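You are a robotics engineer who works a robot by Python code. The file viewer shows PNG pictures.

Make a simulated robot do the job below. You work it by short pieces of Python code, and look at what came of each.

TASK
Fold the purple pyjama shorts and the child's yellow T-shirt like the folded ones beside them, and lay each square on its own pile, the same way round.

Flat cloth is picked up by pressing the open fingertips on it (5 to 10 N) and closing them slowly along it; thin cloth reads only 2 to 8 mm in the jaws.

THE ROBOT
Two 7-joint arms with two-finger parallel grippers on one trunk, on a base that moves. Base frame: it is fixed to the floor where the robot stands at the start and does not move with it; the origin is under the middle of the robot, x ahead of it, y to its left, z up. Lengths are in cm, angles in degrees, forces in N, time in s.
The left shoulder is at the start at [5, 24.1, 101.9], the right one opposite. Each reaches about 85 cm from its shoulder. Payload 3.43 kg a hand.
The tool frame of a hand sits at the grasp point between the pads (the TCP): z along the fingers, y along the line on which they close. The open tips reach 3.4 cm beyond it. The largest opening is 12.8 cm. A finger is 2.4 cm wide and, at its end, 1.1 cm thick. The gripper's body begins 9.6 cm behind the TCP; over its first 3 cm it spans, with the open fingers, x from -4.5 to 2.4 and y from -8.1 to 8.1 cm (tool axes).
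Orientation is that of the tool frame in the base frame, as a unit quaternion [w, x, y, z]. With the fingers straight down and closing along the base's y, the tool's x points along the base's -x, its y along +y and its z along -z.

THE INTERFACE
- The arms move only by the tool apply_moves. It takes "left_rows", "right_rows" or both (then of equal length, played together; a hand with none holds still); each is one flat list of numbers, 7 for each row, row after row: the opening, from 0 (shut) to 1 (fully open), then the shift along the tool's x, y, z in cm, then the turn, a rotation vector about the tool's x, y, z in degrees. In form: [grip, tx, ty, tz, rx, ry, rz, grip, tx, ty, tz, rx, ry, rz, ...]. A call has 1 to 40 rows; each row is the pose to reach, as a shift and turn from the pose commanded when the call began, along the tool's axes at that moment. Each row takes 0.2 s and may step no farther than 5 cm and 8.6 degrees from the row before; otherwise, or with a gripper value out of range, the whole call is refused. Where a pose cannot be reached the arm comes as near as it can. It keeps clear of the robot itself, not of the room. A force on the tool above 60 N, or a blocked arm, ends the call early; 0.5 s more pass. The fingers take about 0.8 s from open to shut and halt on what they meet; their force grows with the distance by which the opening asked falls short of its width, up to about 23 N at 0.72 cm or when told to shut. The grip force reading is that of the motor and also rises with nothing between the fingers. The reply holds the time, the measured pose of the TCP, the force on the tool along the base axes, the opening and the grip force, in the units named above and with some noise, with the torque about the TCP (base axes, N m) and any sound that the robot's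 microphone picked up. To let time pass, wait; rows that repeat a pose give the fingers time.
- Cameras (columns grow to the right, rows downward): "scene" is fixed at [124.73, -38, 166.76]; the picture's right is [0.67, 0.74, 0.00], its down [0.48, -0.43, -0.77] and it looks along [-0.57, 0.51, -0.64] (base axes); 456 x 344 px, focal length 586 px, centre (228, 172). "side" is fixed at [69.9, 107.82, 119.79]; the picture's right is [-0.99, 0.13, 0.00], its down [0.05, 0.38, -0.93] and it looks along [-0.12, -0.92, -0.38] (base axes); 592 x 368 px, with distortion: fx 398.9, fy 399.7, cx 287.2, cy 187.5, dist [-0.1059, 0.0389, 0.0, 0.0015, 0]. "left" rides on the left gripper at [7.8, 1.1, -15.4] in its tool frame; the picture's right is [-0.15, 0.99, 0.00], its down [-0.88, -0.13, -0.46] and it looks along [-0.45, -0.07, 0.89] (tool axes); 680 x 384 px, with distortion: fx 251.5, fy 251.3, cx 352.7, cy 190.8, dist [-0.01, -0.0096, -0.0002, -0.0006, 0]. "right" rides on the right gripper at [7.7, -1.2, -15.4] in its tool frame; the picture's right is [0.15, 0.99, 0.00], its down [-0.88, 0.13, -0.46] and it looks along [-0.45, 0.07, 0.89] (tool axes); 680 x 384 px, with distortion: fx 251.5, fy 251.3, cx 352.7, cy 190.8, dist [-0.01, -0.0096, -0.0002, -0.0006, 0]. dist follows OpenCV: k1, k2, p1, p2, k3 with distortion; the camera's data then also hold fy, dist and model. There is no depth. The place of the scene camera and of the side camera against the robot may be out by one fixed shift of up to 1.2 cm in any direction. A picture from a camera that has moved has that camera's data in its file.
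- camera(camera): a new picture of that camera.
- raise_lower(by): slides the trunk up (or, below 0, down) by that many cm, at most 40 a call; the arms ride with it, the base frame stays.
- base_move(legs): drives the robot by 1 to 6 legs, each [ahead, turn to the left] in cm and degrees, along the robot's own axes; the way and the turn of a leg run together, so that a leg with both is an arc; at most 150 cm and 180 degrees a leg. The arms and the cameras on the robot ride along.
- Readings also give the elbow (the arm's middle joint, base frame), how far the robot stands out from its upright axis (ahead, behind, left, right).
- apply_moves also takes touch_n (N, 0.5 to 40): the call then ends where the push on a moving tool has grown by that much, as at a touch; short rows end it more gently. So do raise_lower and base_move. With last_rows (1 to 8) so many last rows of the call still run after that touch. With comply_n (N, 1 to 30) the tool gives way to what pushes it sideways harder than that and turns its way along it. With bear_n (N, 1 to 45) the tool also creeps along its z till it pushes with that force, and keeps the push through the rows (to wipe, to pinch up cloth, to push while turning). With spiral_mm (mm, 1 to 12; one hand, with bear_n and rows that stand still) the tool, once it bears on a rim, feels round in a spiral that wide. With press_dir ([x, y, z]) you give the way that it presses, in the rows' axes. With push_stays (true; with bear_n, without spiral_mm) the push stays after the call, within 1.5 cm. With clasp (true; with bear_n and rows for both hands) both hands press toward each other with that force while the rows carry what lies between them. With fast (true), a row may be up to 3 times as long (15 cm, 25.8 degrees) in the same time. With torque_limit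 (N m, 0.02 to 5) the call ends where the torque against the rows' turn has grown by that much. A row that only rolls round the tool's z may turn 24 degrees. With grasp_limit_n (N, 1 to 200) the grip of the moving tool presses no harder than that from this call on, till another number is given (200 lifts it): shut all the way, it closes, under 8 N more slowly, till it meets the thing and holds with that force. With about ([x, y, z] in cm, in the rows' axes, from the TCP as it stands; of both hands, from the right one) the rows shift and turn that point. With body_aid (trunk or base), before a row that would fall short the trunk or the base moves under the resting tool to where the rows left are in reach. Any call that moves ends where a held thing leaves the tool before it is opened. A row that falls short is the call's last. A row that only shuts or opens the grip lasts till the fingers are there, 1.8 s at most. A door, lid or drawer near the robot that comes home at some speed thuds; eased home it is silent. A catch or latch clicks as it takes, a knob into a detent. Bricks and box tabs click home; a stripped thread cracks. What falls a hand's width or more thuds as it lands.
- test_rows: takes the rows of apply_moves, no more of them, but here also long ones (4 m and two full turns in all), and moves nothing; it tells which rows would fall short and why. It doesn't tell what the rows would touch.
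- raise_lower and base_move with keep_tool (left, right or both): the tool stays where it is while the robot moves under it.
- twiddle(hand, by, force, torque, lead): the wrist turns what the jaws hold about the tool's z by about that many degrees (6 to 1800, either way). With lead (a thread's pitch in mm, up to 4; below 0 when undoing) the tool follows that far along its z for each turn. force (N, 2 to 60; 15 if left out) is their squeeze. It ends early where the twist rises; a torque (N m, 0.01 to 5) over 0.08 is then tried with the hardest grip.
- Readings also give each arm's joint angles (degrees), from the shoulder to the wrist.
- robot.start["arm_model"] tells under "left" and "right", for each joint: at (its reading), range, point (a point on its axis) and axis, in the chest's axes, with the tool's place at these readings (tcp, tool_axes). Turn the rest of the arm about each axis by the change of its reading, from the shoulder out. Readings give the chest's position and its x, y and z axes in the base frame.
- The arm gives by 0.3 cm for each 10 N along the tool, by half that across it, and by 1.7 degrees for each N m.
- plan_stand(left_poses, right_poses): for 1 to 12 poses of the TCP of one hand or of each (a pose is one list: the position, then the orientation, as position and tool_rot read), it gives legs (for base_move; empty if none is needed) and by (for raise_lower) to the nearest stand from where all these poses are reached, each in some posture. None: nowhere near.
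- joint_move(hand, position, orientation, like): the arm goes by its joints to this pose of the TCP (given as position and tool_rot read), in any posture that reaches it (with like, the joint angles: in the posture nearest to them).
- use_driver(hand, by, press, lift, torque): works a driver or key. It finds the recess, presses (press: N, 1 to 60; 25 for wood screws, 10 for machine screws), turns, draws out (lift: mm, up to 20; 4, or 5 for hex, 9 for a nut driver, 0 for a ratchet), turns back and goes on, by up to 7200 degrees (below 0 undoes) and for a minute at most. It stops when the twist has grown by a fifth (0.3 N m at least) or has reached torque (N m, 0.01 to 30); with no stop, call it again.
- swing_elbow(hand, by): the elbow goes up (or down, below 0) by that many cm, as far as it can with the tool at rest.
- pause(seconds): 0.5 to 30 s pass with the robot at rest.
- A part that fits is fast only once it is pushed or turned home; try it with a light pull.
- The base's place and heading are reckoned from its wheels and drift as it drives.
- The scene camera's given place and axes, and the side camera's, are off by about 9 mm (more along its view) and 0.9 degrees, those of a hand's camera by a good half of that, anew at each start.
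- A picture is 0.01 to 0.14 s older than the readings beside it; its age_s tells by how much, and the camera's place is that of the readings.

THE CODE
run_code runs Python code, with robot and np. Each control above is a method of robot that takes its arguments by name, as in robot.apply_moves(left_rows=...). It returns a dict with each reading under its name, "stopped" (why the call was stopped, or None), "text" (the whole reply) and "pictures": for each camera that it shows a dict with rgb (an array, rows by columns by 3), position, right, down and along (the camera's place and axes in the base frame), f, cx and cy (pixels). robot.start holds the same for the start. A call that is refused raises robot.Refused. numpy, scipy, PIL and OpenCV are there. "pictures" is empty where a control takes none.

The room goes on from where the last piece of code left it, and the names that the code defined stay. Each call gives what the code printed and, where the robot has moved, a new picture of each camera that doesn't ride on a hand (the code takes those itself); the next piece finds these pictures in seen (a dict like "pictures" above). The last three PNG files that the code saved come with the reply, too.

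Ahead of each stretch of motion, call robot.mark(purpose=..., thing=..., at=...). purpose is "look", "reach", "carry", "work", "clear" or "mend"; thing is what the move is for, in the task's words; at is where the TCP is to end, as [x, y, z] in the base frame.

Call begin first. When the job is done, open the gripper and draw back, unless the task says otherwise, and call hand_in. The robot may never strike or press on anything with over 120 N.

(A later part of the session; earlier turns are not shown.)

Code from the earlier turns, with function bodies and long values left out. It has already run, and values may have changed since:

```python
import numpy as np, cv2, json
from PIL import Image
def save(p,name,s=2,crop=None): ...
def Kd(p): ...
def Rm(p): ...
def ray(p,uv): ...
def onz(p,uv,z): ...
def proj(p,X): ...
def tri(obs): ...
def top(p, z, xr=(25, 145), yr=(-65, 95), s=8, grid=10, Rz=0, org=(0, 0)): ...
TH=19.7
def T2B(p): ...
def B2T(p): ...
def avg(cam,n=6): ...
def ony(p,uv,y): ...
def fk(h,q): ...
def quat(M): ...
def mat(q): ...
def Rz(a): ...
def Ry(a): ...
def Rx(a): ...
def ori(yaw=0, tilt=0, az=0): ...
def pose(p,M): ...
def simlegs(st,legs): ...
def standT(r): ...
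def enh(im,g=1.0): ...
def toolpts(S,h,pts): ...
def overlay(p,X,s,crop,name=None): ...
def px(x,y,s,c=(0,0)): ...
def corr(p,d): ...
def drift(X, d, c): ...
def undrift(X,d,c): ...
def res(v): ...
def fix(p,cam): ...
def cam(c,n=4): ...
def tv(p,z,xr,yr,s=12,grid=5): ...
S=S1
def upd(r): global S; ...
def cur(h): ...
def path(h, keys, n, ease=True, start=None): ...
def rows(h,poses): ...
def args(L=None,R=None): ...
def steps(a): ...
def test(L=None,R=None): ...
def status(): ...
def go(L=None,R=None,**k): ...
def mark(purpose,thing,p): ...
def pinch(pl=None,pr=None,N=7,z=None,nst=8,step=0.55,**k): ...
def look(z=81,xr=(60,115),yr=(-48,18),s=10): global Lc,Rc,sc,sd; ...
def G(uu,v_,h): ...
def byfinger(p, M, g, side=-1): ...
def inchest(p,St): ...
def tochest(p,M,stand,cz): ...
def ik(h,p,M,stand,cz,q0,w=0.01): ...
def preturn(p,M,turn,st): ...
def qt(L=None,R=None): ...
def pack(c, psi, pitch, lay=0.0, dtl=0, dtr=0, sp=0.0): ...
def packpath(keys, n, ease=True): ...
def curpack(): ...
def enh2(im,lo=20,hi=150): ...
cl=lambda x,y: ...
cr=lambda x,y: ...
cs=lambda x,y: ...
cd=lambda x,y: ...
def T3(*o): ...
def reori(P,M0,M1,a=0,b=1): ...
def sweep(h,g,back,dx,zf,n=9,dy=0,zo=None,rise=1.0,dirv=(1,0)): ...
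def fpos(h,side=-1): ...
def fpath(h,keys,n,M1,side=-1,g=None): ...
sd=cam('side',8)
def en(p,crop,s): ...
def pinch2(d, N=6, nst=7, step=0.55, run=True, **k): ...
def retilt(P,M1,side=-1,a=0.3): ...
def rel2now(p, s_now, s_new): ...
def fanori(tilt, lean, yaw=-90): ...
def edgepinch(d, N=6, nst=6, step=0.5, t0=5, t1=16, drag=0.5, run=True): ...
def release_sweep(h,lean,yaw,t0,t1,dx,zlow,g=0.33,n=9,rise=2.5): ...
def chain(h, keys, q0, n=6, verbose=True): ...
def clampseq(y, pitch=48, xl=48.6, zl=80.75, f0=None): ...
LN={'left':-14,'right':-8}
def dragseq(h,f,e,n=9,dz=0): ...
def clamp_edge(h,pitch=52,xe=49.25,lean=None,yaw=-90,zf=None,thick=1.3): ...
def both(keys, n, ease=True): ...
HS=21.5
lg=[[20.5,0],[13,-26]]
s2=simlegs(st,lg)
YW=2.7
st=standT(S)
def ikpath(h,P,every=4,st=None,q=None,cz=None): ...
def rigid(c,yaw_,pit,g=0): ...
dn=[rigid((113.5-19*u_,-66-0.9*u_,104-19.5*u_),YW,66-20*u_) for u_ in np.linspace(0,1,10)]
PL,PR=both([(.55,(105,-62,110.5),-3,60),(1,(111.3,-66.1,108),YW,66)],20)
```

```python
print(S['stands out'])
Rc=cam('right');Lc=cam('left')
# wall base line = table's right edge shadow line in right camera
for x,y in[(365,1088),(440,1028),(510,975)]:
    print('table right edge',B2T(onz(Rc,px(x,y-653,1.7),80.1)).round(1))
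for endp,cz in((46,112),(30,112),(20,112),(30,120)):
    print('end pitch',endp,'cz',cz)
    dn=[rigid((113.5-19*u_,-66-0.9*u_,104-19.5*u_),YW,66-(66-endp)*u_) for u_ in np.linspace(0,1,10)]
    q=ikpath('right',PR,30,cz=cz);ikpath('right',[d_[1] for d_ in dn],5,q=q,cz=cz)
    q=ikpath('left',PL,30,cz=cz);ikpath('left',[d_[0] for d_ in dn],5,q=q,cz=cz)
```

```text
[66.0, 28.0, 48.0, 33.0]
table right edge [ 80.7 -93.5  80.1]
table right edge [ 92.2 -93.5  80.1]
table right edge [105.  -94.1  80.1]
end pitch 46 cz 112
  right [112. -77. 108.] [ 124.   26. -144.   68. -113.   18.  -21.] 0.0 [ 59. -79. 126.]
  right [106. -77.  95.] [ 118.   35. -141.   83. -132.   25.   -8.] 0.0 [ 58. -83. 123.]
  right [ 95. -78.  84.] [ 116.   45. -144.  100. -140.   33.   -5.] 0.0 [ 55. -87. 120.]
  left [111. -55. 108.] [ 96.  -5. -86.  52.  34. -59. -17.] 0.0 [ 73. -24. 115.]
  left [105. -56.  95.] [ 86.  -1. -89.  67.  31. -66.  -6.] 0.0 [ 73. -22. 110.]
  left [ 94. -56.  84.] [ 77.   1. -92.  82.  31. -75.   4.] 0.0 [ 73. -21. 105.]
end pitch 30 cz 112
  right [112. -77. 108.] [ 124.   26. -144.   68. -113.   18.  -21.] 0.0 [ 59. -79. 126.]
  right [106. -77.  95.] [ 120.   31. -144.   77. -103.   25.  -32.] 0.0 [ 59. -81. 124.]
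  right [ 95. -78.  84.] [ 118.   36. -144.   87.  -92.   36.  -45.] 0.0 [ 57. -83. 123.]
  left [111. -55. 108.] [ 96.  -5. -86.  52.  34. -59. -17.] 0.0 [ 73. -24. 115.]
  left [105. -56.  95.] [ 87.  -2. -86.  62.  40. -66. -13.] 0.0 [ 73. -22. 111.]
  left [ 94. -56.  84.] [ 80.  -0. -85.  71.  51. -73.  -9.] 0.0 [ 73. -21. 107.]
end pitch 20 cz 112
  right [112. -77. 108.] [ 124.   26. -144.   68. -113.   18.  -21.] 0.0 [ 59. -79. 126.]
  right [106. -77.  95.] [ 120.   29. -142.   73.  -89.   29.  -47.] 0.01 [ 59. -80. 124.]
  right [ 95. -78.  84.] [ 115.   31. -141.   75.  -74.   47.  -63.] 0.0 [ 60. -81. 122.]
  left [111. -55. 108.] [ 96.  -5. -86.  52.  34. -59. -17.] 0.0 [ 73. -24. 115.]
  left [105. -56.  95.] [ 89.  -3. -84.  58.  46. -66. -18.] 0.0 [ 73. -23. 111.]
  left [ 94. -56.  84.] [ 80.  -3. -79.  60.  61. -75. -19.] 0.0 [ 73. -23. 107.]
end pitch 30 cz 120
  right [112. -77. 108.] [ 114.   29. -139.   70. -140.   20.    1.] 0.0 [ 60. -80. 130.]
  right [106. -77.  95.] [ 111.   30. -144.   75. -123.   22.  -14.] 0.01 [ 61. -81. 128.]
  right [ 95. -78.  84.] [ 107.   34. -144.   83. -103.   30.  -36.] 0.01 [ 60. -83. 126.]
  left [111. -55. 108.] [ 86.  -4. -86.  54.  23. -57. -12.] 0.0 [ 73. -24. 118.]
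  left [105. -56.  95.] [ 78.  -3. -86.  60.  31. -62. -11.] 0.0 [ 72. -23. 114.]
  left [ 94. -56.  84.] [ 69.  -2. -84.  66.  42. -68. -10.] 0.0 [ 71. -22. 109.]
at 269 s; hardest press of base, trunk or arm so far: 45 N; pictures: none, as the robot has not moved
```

```python
PL,PR=both([(.55,(105,-62,110.5),-3,59),(1,(111.5,-66.1,107.5),YW,64)],22)
t=test(PL,PR)
if 'every row' in t:
    mark('carry','purple pyjama shorts',(94.5,-67,85));go(PL,PR);print(S['stands out'])
    look(83,(85,125),(-90,-42),14)
    save(sd,'t1.png',6,(0,40,170,185))
```

```text
left_rows max step 1.24 1.7
right_rows max step 1.61 1.7
every row is in reach
["left joints allow a turn about the tool's z of: [170.0, -210.0]", "right joints allow a turn about the tool's z of: [260.0, -150.0]", 'hardest press of base, trunk or arm so far: 45 N', 'stops so far: 2']
left tip [110.94 -55.38 107.47] z [ 0.88 -0.2  -0.42] y [0.44 0.02 0.9 ] open 1.52 gf 17.0 F [-0.3, -1.2, 1.4] q [94.8, -4.1, -83.7, 53.9, 34.5, -61.1, -18.3] elb [ 73.24 -23.57 114.9 ]
right tip [112.01 -76.85 107.67] z [ 0.9  -0.1  -0.43] y [0.43 0.03 0.9 ] open 1.3 gf 16.9 F [-0.2, 3.3, 1.3] q [114.9, 34.5, -121.6, 68.9, -115.4, 30.3, -36.2] elb [ 59.07 -82.44 122.3 ]
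stand [ 34.78 -38.51  -7.7 ] chest z 112.14 clock 274.6 stopped None
[82.0, 28.0, 30.0, 48.0]
at 277 s; hardest press of base, trunk or arm so far: 45 N; pictures: scene, side, h.png, f.png, t1.png
```

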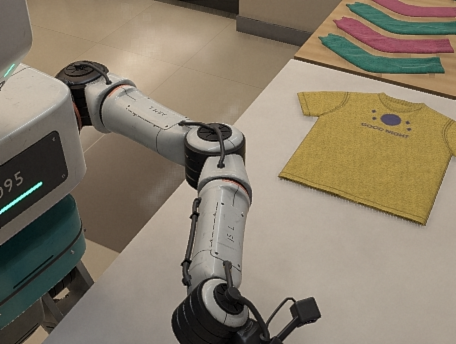

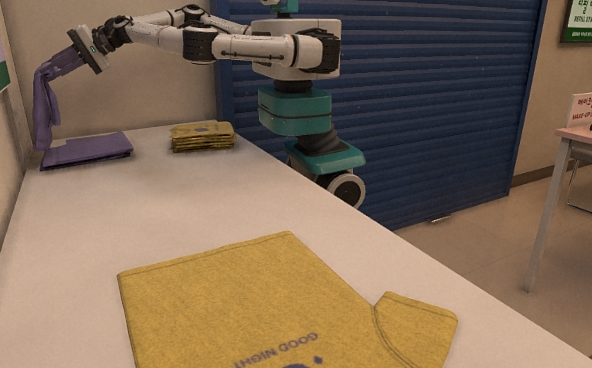

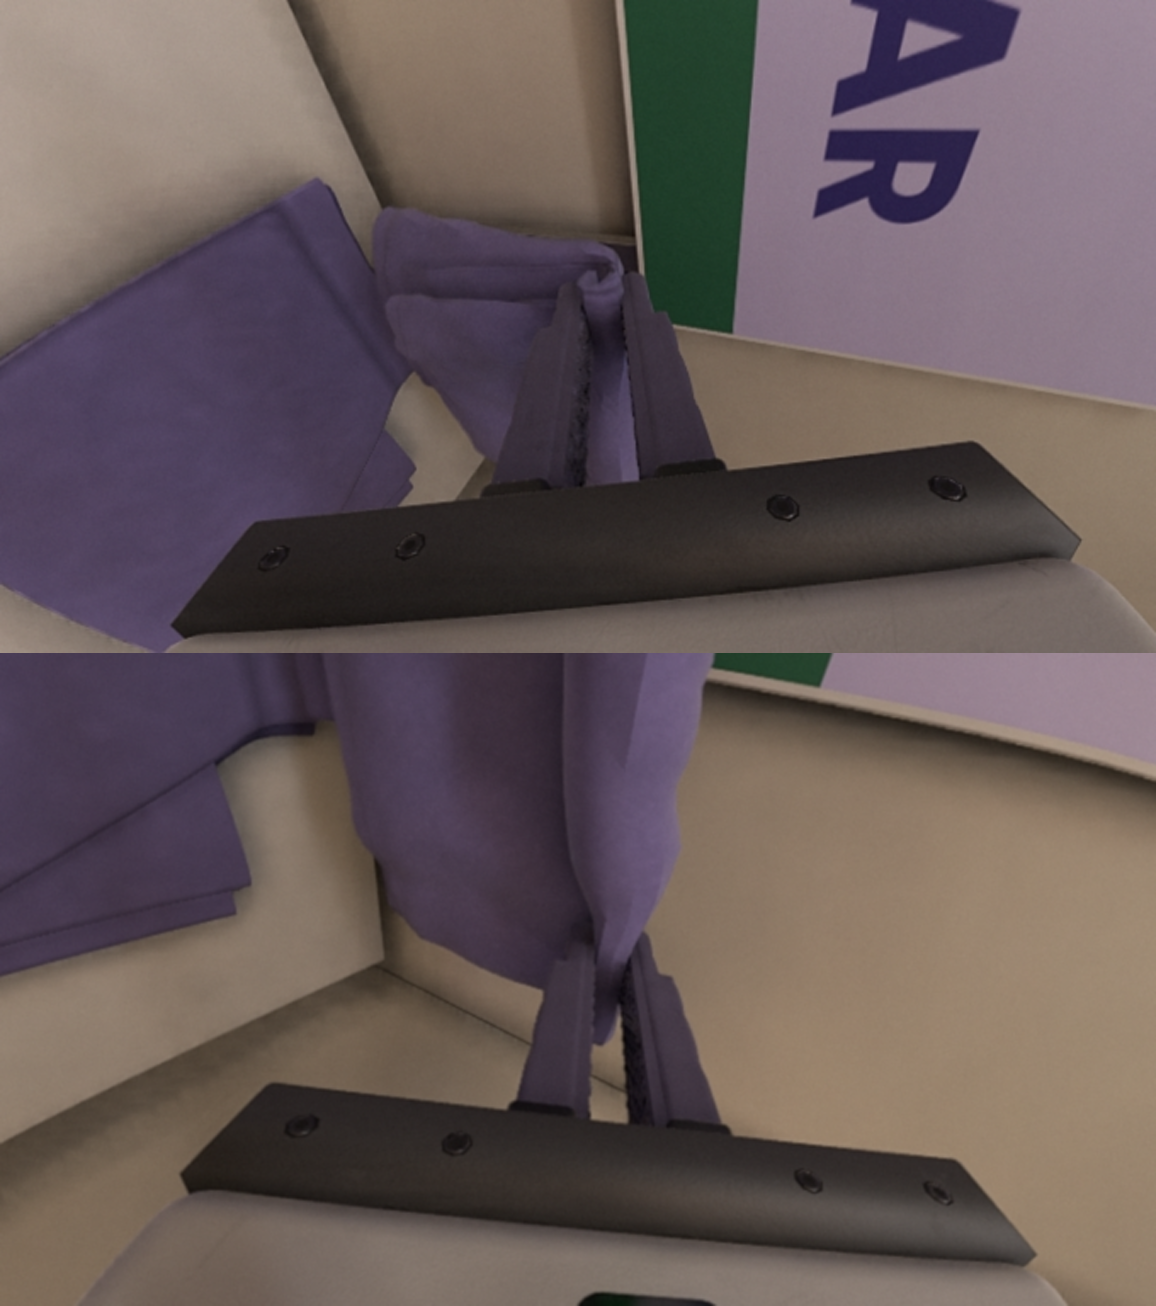

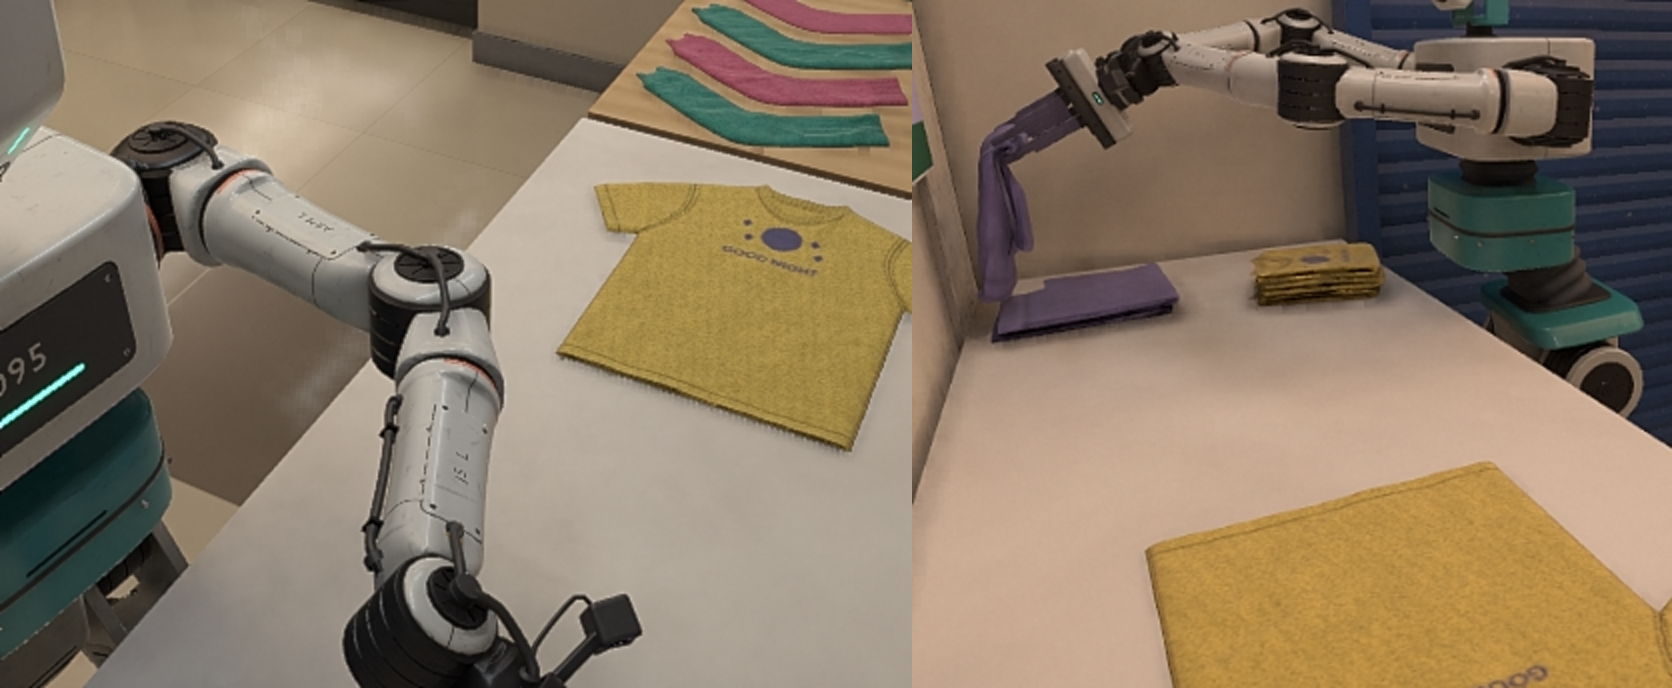

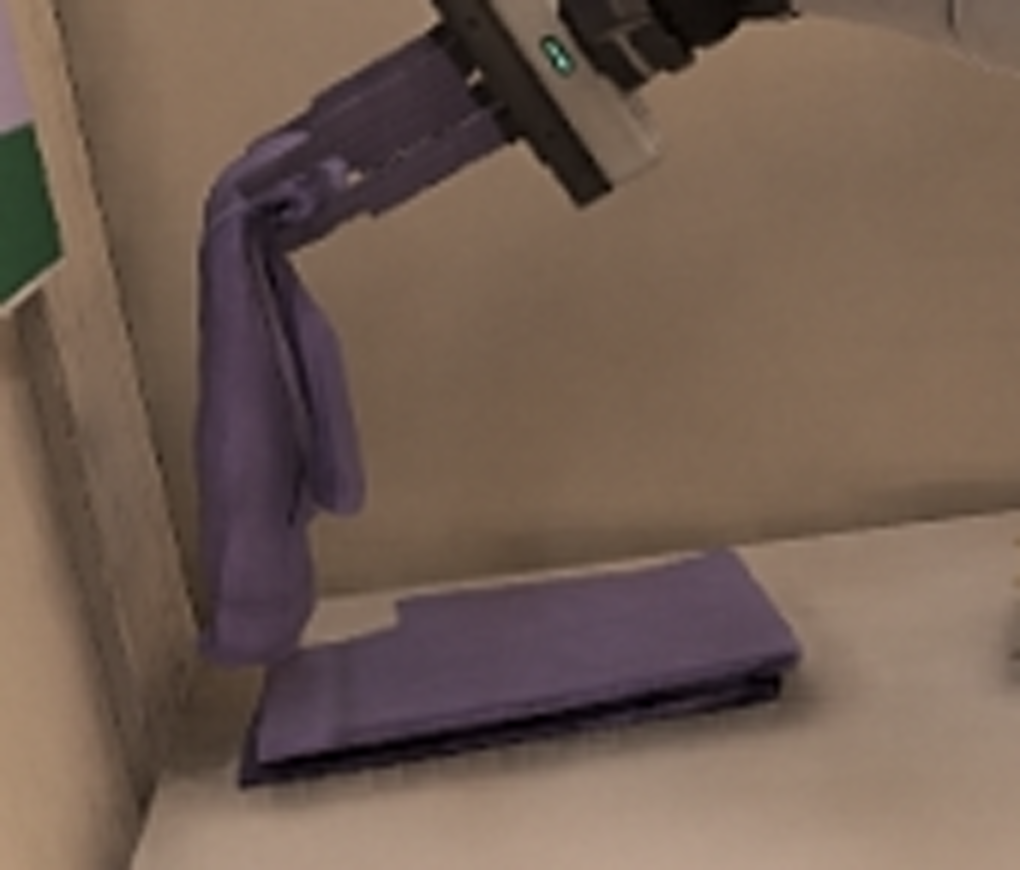

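```python
def onY(p,uv,Y):
    o,v=ray(p,uv);oT=B2T(o);vT=Rz(-TH)@v;return oT+vT*(Y-oT[1])/vT[1]
for nm,uv in(('pile far-left top',(258,755)),('pile near-left',(800,660)),('waist bottom a',(215,660)),('waist bottom b',(290,650)),('leg bottom',(335,513)),('leg b2',(360,500))):
    print(nm,[onY(sd,px(*uv,6,(0,40)),Y).round(1) for Y in(-53,-62,-72)])
print('L waist corner',[onY(Lc,px(378,215,1.7),Y).round(1) for Y in(-52.5,-54,-55.5)])
print('L leg corner',[onY(Lc,px(388,300,1.7),Y).round(1) for Y in(-55,-56.5,-58)])
print('pile',[B2T(onz(Lc,px(x,y,1.7),82.6)).round(1) for x,y in[(318,179),(414,372),(415,468),(0,585)]])
print('pile',[B2T(onz(Rc,px(x,y-653,1.7),82.0)).round(1) for x,y in[(314,733),(250,884),(236,913)]])
def laydown(n=22,x0=113.2,z0=104.3,p0=60,p1=12,xe=94.3,ze=84.3):
    c0=np.array([x0,-66.0,z0]);c1=np.array([xe,-66.9,ze])
    return [rigid(c0+(c1-c0)*u_,YW,p0+(p1-p0)*u_**1.0) for u_ in np.linspace(0,1,n)]
dn=laydown()
ikpath('right',[d_[1] for d_ in dn],3);ikpath('left',[d_[0] for d_ in dn],3)
t=test([d_[0] for d_ in dn],[d_[1] for d_ in dn])
```

```text
pile far-left top [array([115.5, -53. ,  81.9]), array([116.7, -62. ,  79.3]), array([117.9, -72. ,  76.4])]
pile near-left [array([ 89. , -53. ,  82.8]), array([ 88.2, -62. ,  80.2]), array([ 87.4, -72. ,  77.5])]
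waist bottom a [array([116.4, -53. ,  86.9]), array([117.6, -62. ,  84.7]), array([118.9, -72. ,  82.2])]
waist bottom b [array([113.1, -53. ,  86.9]), array([114. , -62. ,  84.7]), array([115. , -72. ,  82.2])]
leg bottom [array([109.8, -53. ,  93.3]), array([110.5, -62. ,  91.6]), array([111.3, -72. ,  89.6])]
leg b2 [array([108.5, -53. ,  93.8]), array([109.2, -62. ,  92.1]), array([109.9, -72. ,  90.1])]
L waist corner [array([111.9, -52.5,  92.9]), array([114.6, -54. ,  89.1]), array([117.3, -55.5,  85.2])]
L leg corner [array([107.8, -55. ,  96.6]), array([109.3, -56.5,  94.1]), array([110.8, -58. ,  91.6])]
pile [array([115.8, -52.1,  82.6]), array([114.9, -71.3,  82.6]), array([109.7, -80.6,  82.6]), array([ 89.2, -61.8,  82.6])]
pile [array([116.5, -72.4,  82. ]), array([110.3, -81.7,  82. ]), array([108.9, -83.5,  82. ])]
  right [112. -77. 102.] [ 109.   30. -119.   59. -100.   34.  -53.] 0.0 [ 61. -80. 120.]
  right [109. -77. 100.] [ 110.   32. -119.   62.  -96.   40.  -56.] 0.0 [ 60. -81. 120.]
  right [107. -77.  97.] [ 110.   33. -119.   64.  -93.   45.  -60.] 0.0 [ 60. -82. 120.]
  right [104. -77.  94.] [ 109.   33. -119.   65.  -90.   51.  -62.] 0.0 [ 60. -82. 120.]
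  right [101. -77.  91.] [ 108.   33. -119.   65.  -87.   56.  -65.] 0.0 [ 60. -82. 119.]
  right [ 98. -77.  88.] [ 106.   33. -119.   65.  -84.   60.  -67.] 0.0 [ 60. -82. 119.]
  right [ 96. -78.  85.] [ 104.   32. -120.   64.  -81.   64.  -69.] 0.0 [ 61. -81. 118.]
  right [ 95. -78.  84.] [ 103.   32. -121.   63.  -80.   66.  -70.] 0.0 [ 61. -81. 117.]
  left [111. -55. 102.] [ 92.  -8. -81.  43.  42. -59. -26.] 0.0 [ 72. -26. 114.]
  left [108. -55. 100.] [ 91.  -7. -80.  47.  46. -63. -26.] 0.0 [ 72. -25. 113.]
  left [105. -56.  97.] [ 89.  -6. -79.  49.  50. -67. -26.] 0.0 [ 73. -25. 112.]
  left [103. -56.  94.] [ 88.  -6. -77.  50.  54. -71. -26.] 0.0 [ 73. -24. 111.]
  left [100. -56.  91.] [ 85.  -6. -76.  51.  58. -74. -27.] 0.0 [ 73. -24. 110.]
  left [ 97. -56.  88.] [ 83.  -6. -75.  50.  61. -76. -27.] 0.0 [ 72. -25. 109.]
  left [ 95. -56.  85.] [ 81.  -7. -74.  49.  65. -78. -28.] 0.0 [ 72. -25. 108.]
  left [ 94. -56.  84.] [ 80.  -7. -73.  49.  66. -78. -28.] 0.0 [ 72. -25. 107.]
left_rows max step 3.5 4.1
right_rows max step 3.64 4.2
every row is in reach
at 279 s; hardest press of base, trunk or arm so far: 45 N; pictures: scene, side
```

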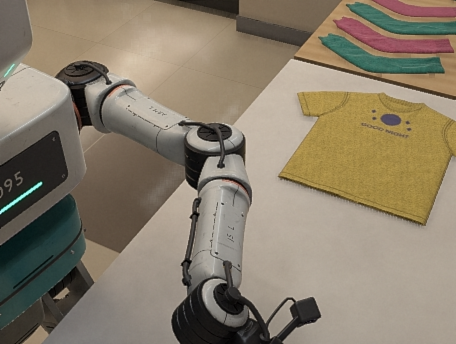

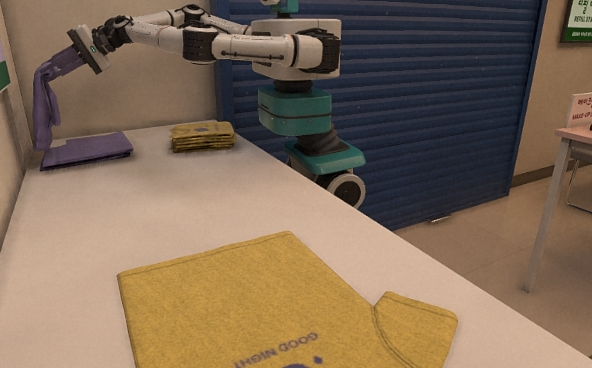

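```python
Rc=cam('right',6);Lc=cam('left',6);sd=cam('side',6)
Image.fromarray(np.vstack([en(Lc,(190,90,400,290),4),en(Rc,(170,0,380,230),4)])).save('a.png')
for z in (92.5,93.5,94.5):
    print(z,'L',[B2T(onz(Lc,px(x,y,1.7),z)).round(1) for x,y in[(388,300),(400,345),(428,383),(465,440)]])
    print(z,'R',[B2T(onz(Rc,px(x,y-653,1.7),z)).round(1) for x,y in[(326,660),(340,760),(356,835),(390,905)]])
```

```text
92.5 L [array([110.2, -57.5,  92.5]), array([109.4, -60.6,  92.5]), array([109.9, -64.7,  92.5]), array([110.3, -72.1,  92.5])]
92.5 R [array([110.6, -67.8,  92.5]), array([110.7, -71.9,  92.5]), array([111. , -75.7,  92.5]), array([112.8, -80.4,  92.5])]
93.5 L [array([109.6, -56.9,  93.5]), array([108.9, -59.8,  93.5]), array([109.3, -63.8,  93.5]), array([109.7, -70.8,  93.5])]
93.5 R [array([109.9, -67.8,  93.5]), array([110. , -71.7,  93.5]), array([110.3, -75.3,  93.5]), array([111.9, -79.8,  93.5])]
94.5 L [array([109. , -56.3,  94.5]), array([108.3, -59.1,  94.5]), array([108.7, -62.8,  94.5]), array([109.1, -69.6,  94.5])]
94.5 R [array([109.2, -67.8,  94.5]), array([109.2, -71.5,  94.5]), array([109.6, -74.9,  94.5]), array([111.1, -79.2,  94.5])]
at 283 s; hardest press of base, trunk or arm so far: 45 N; pictures: a.png
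```

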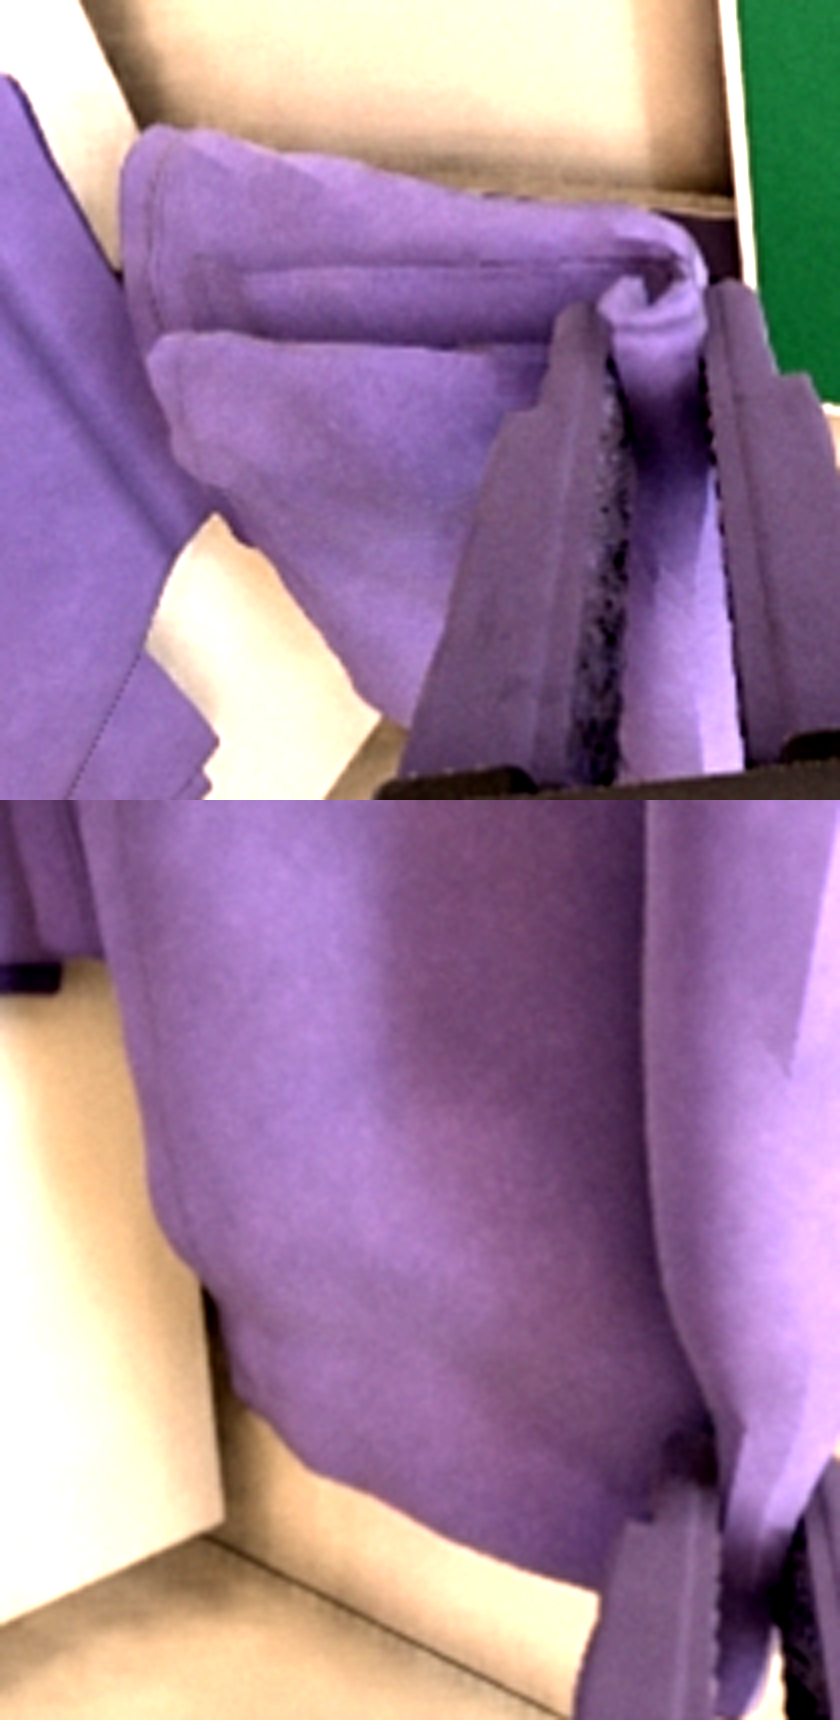

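```python
PL,PR=both([(.3,(112.7,-66.0,104.6),YW,64),(.6,(111.1,-66.1,102),YW,60),(1,(108.9,-66.2,97.0),YW,50)],13,ease=False)
ikpath('right',PR,4);ikpath('left',PL,4)
t=test(PL,PR)
if 'every row' in t:
    mark('carry','purple pyjama shorts',(94.3,-67,84.3));go(PL,PR);print(S['stands out'])
    look(83,(85,125),(-90,-42),14)
    save(sd,'t1.png',7,(0,70,150,185))
```

```text
right [113. -77. 105.] [ 109.   31. -121.   62. -116.   27.  -37.] 0.0 [ 60. -81. 120.]
  right [112. -77. 102.] [ 110.   33. -122.   65. -113.   30.  -39.] 0.0 [ 60. -82. 120.]
  right [110. -77.  98.] [ 109.   32. -122.   64. -103.   34.  -49.] 0.0 [ 60. -81. 120.]
  right [109. -77.  97.] [ 108.   32. -122.   64. -101.   35.  -51.] 0.0 [ 61. -81. 120.]
  left [112. -55. 105.] [ 92.  -6. -85.  47.  34. -56. -19.] 0.0 [ 73. -25. 114.]
  left [111. -55. 102.] [ 91.  -5. -84.  50.  36. -58. -19.] 0.0 [ 73. -24. 113.]
  left [109. -55.  98.] [ 89.  -6. -82.  49.  41. -61. -22.] 0.0 [ 73. -24. 112.]
  left [108. -55.  97.] [ 88.  -6. -82.  49.  43. -61. -23.] 0.0 [ 73. -25. 111.]
left_rows max step 1.08 1.9
right_rows max step 1.08 1.9
every row is in reach
["left joints allow a turn about the tool's z of: [160.0, -210.0]", "right joints allow a turn about the tool's z of: [230.0, -120.0]", 'hardest press of base, trunk or arm so far: 45 N', 'stops so far: 2']
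left tip [108.37 -55.41  97.12] z [ 0.75 -0.21 -0.62] y [0.64 0.03 0.77] open 1.52 gf 17.4 F [0.9, -1.9, 3.2] q [88.6, -4.3, -83.0, 52.7, 43.0, -62.5, -20.6] elb [ 73.3 -23.7 111.5]
right tip [109.32 -76.86  96.98] z [ 0.76 -0.11 -0.64] y [0.64 0.03 0.76] open 1.27 gf 17.0 F [-1.0, 1.4, 0.6] q [110.1, 32.7, -124.0, 67.2, -101.8, 35.3, -47.4] elb [ 60.38 -81.74 120.2 ]
stand [ 34.78 -38.51  -7.7 ] chest z 112.03 clock 286.5 stopped None
[80.0, 28.0, 30.0, 47.0]
at 287 s; hardest press of base, trunk or arm so far: 45 N; pictures: scene, side, h.png, f.png, t1.png
```

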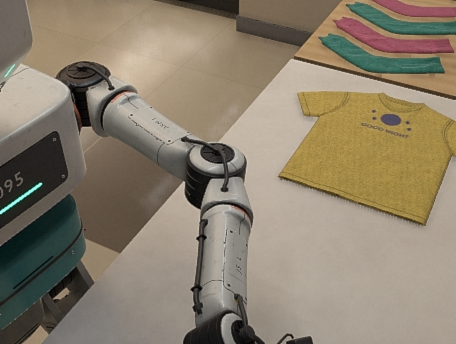

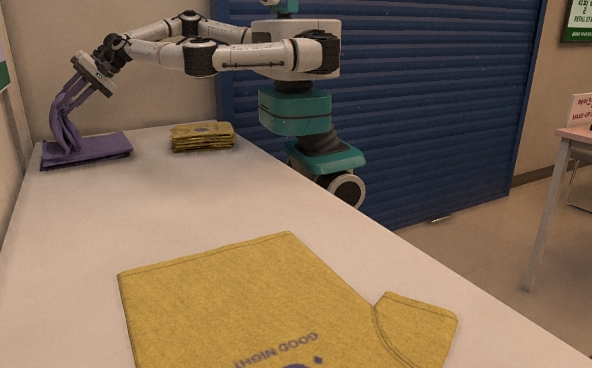

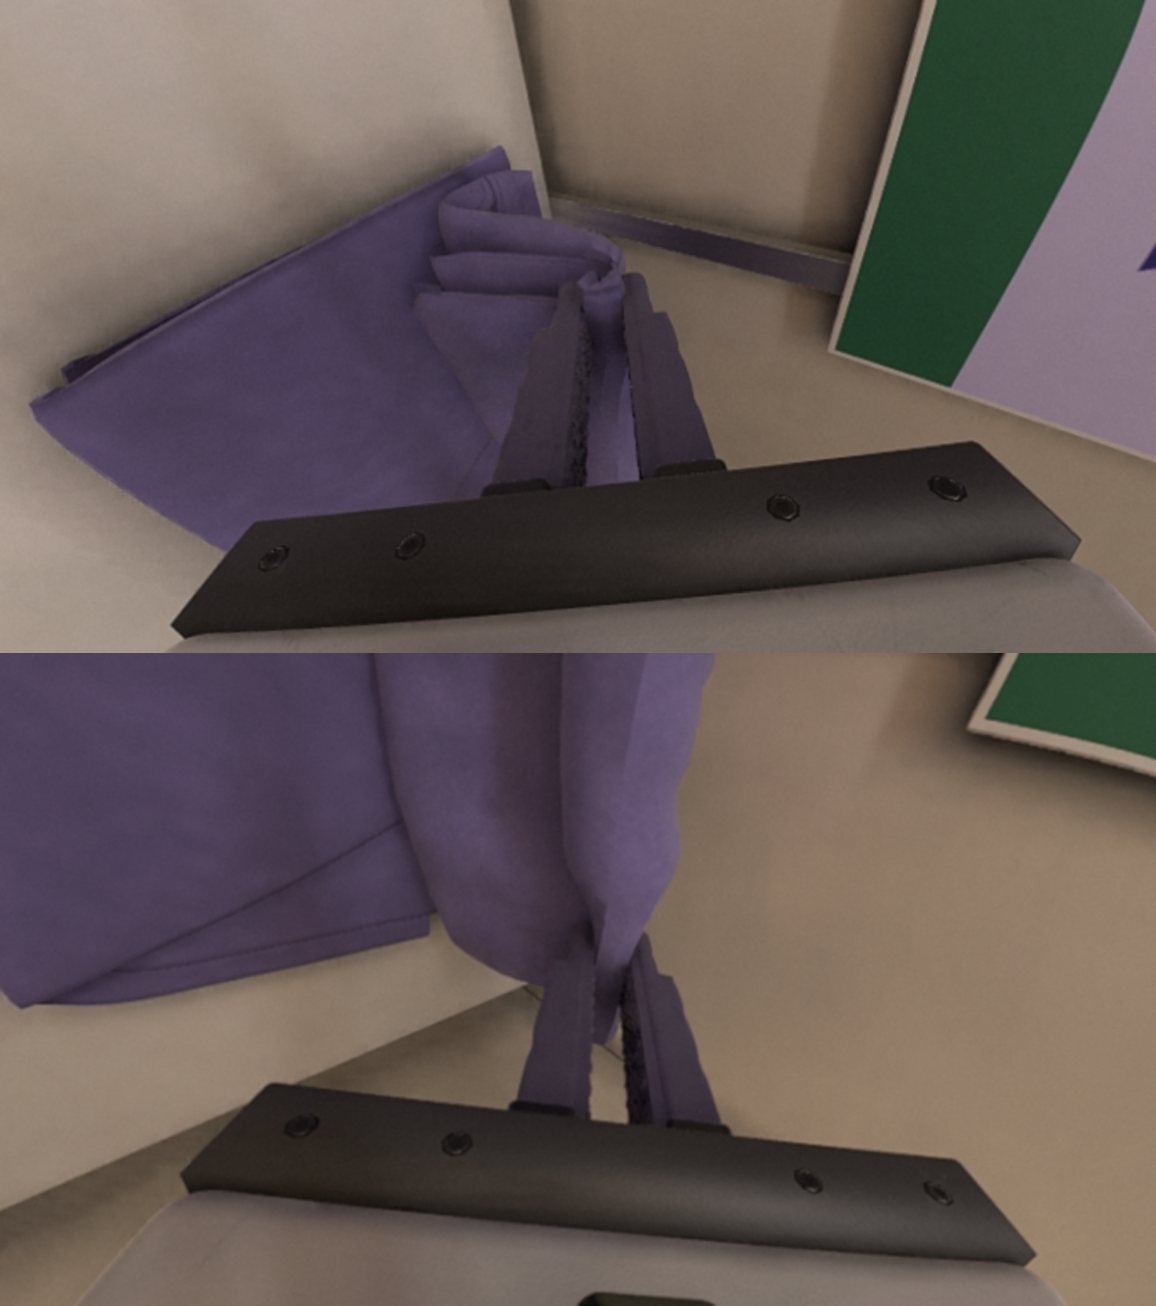

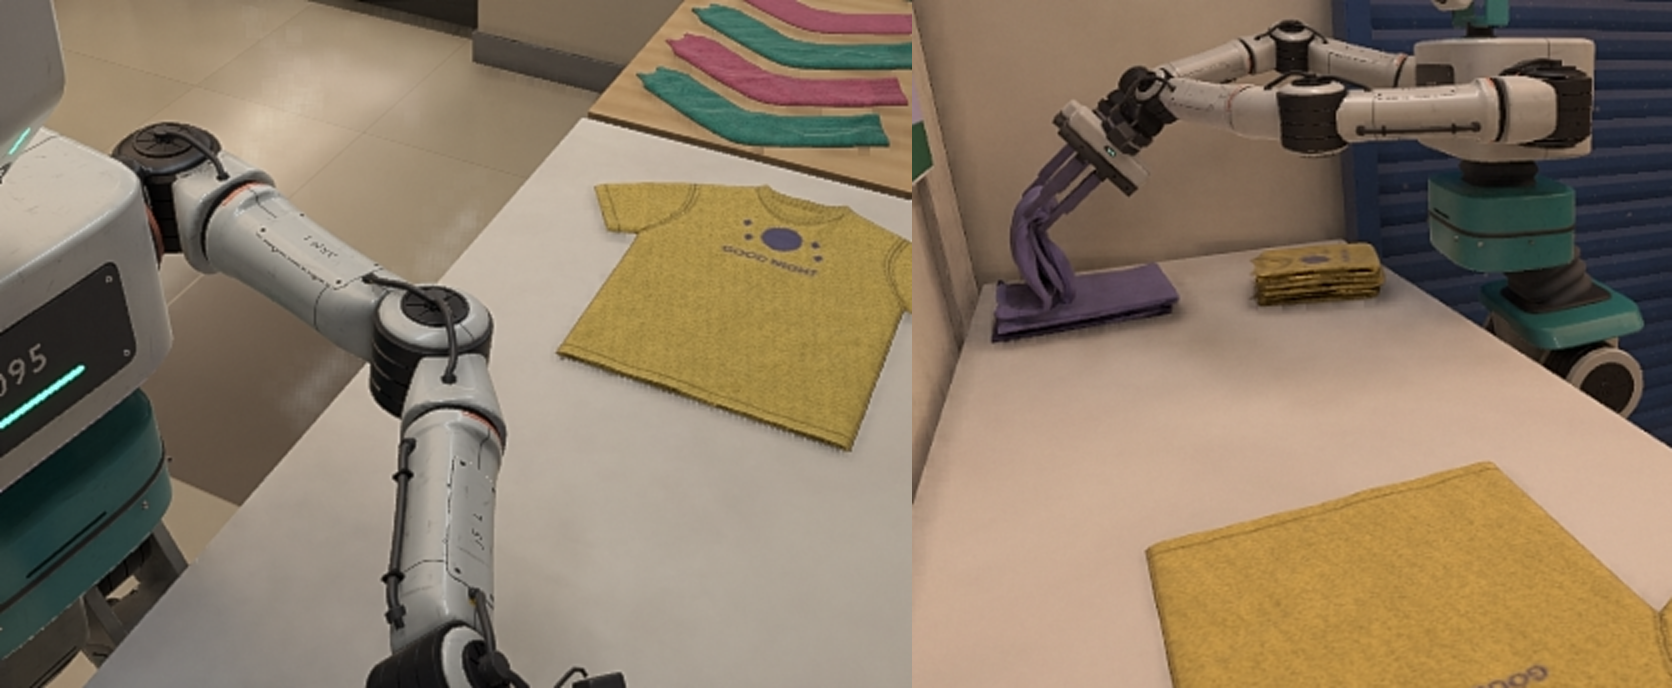

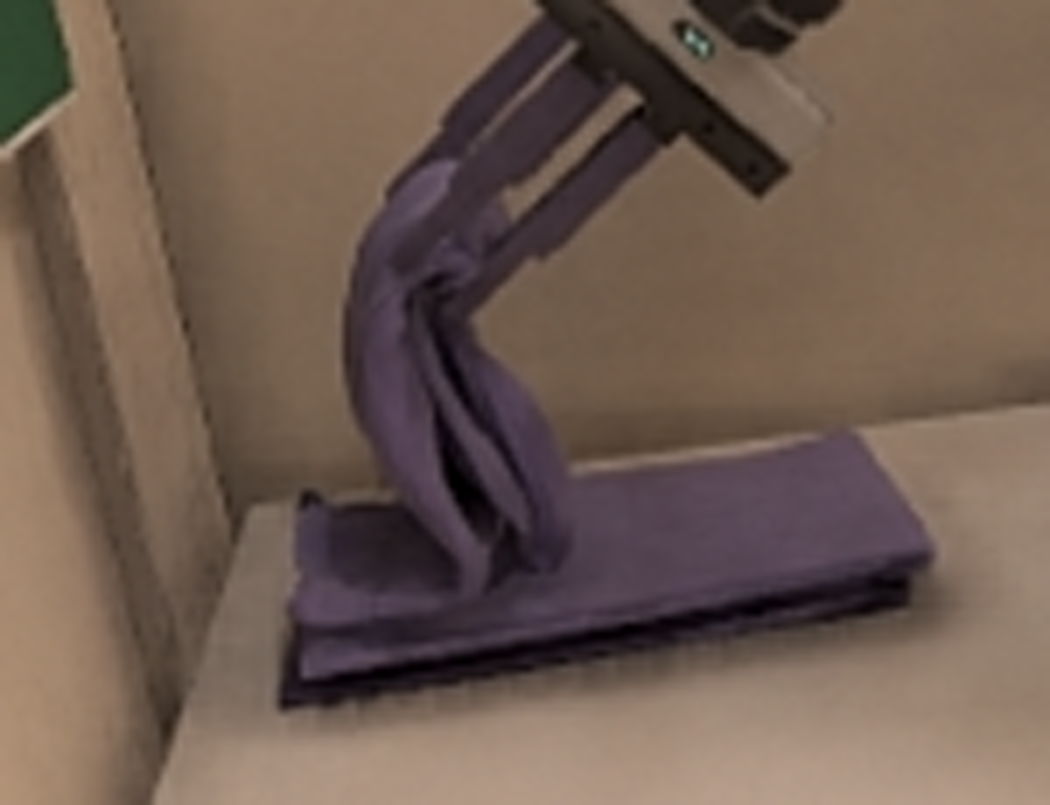

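```python
PL,PR=both([(.1,(107.5,-66.25,96.0),YW,46),(.32,(103.5,-66.4,94.3),YW,36),(.6,(99.3,-66.6,90.6),YW,26),(.86,(95.4,-66.8,86.6),YW,17),(1,(94.1,-66.85,84.7),YW,15)],17,ease=False)
ikpath('right',PR,4);ikpath('left',PL,4)
t=test(PL,PR)
if 'every row' in t:
    mark('carry','purple pyjama shorts',(94.1,-66.85,84.7));go(PL,PR);print(S['stands out'])
    look(84,(82,122),(-90,-44),15)
    save(sd,'f.png',8,(20,95,170,185))
```

```text
right [106. -77.  95.] [ 110.   32. -123.   66.  -91.   45.  -59.] 0.0 [ 60. -82. 120.]
  right [102. -77.  92.] [ 111.   33. -122.   67.  -86.   53.  -63.] 0.0 [ 60. -82. 120.]
  right [ 98. -77.  89.] [ 109.   33. -123.   68.  -83.   58.  -66.] 0.0 [ 60. -82. 120.]
  right [ 95. -78.  85.] [ 107.   34. -124.   68.  -81.   61.  -67.] 0.0 [ 60. -82. 119.]
  right [ 95. -78.  85.] [ 107.   34. -124.   69.  -81.   61.  -67.] 0.0 [ 60. -82. 119.]
  left [105. -56.  95.] [ 88.  -5. -79.  51.  51. -68. -25.] 0.0 [ 73. -24. 111.]
  left [101. -56.  92.] [ 87.  -5. -77.  53.  57. -73. -25.] 0.0 [ 73. -24. 111.]
  left [ 97. -56.  89.] [ 84.  -5. -76.  54.  62. -76. -25.] 0.0 [ 73. -24. 109.]
  left [ 94. -56.  85.] [ 81.  -5. -76.  54.  65. -78. -24.] 0.0 [ 73. -24. 108.]
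  left [ 94. -56.  85.] [ 80.  -5. -76.  55.  65. -77. -24.] 0.0 [ 72. -24. 107.]
left_rows max step 1.22 2.7
right_rows max step 1.22 2.7
every row is in reach
["left joints allow a turn about the tool's z of: [150.0, -210.0]", "right joints allow a turn about the tool's z of: [240.0, -100.0]", 'hardest press of base, trunk or arm so far: 45 N', 'stops so far: 2']
left tip [ 93.59 -56.06  84.83] z [ 0.27 -0.23 -0.94] y [0.96 0.05 0.26] open 1.55 gf 18.2 F [2.6, -1.2, 2.5] q [79.6, -3.4, -75.9, 58.3, 64.1, -78.3, -21.4] elb [ 73.09 -23.09 107.  ]
right tip [ 94.76 -77.61  84.96] z [ 0.27 -0.13 -0.95] y [0.96 0.05 0.27] open 1.3 gf 18.3 F [0.7, 2.0, 1.2] q [107.9, 35.1, -125.3, 72.0, -81.8, 60.4, -64.8] elb [ 59.88 -82.83 119.1 ]
stand [ 34.78 -38.51  -7.7 ] chest z 112.08 clock 290.6 stopped None
[67.0, 28.0, 30.0, 48.0]
at 291 s; hardest press of base, trunk or arm so far: 45 N; pictures: scene, side, h.png, t1.png, f.png
```

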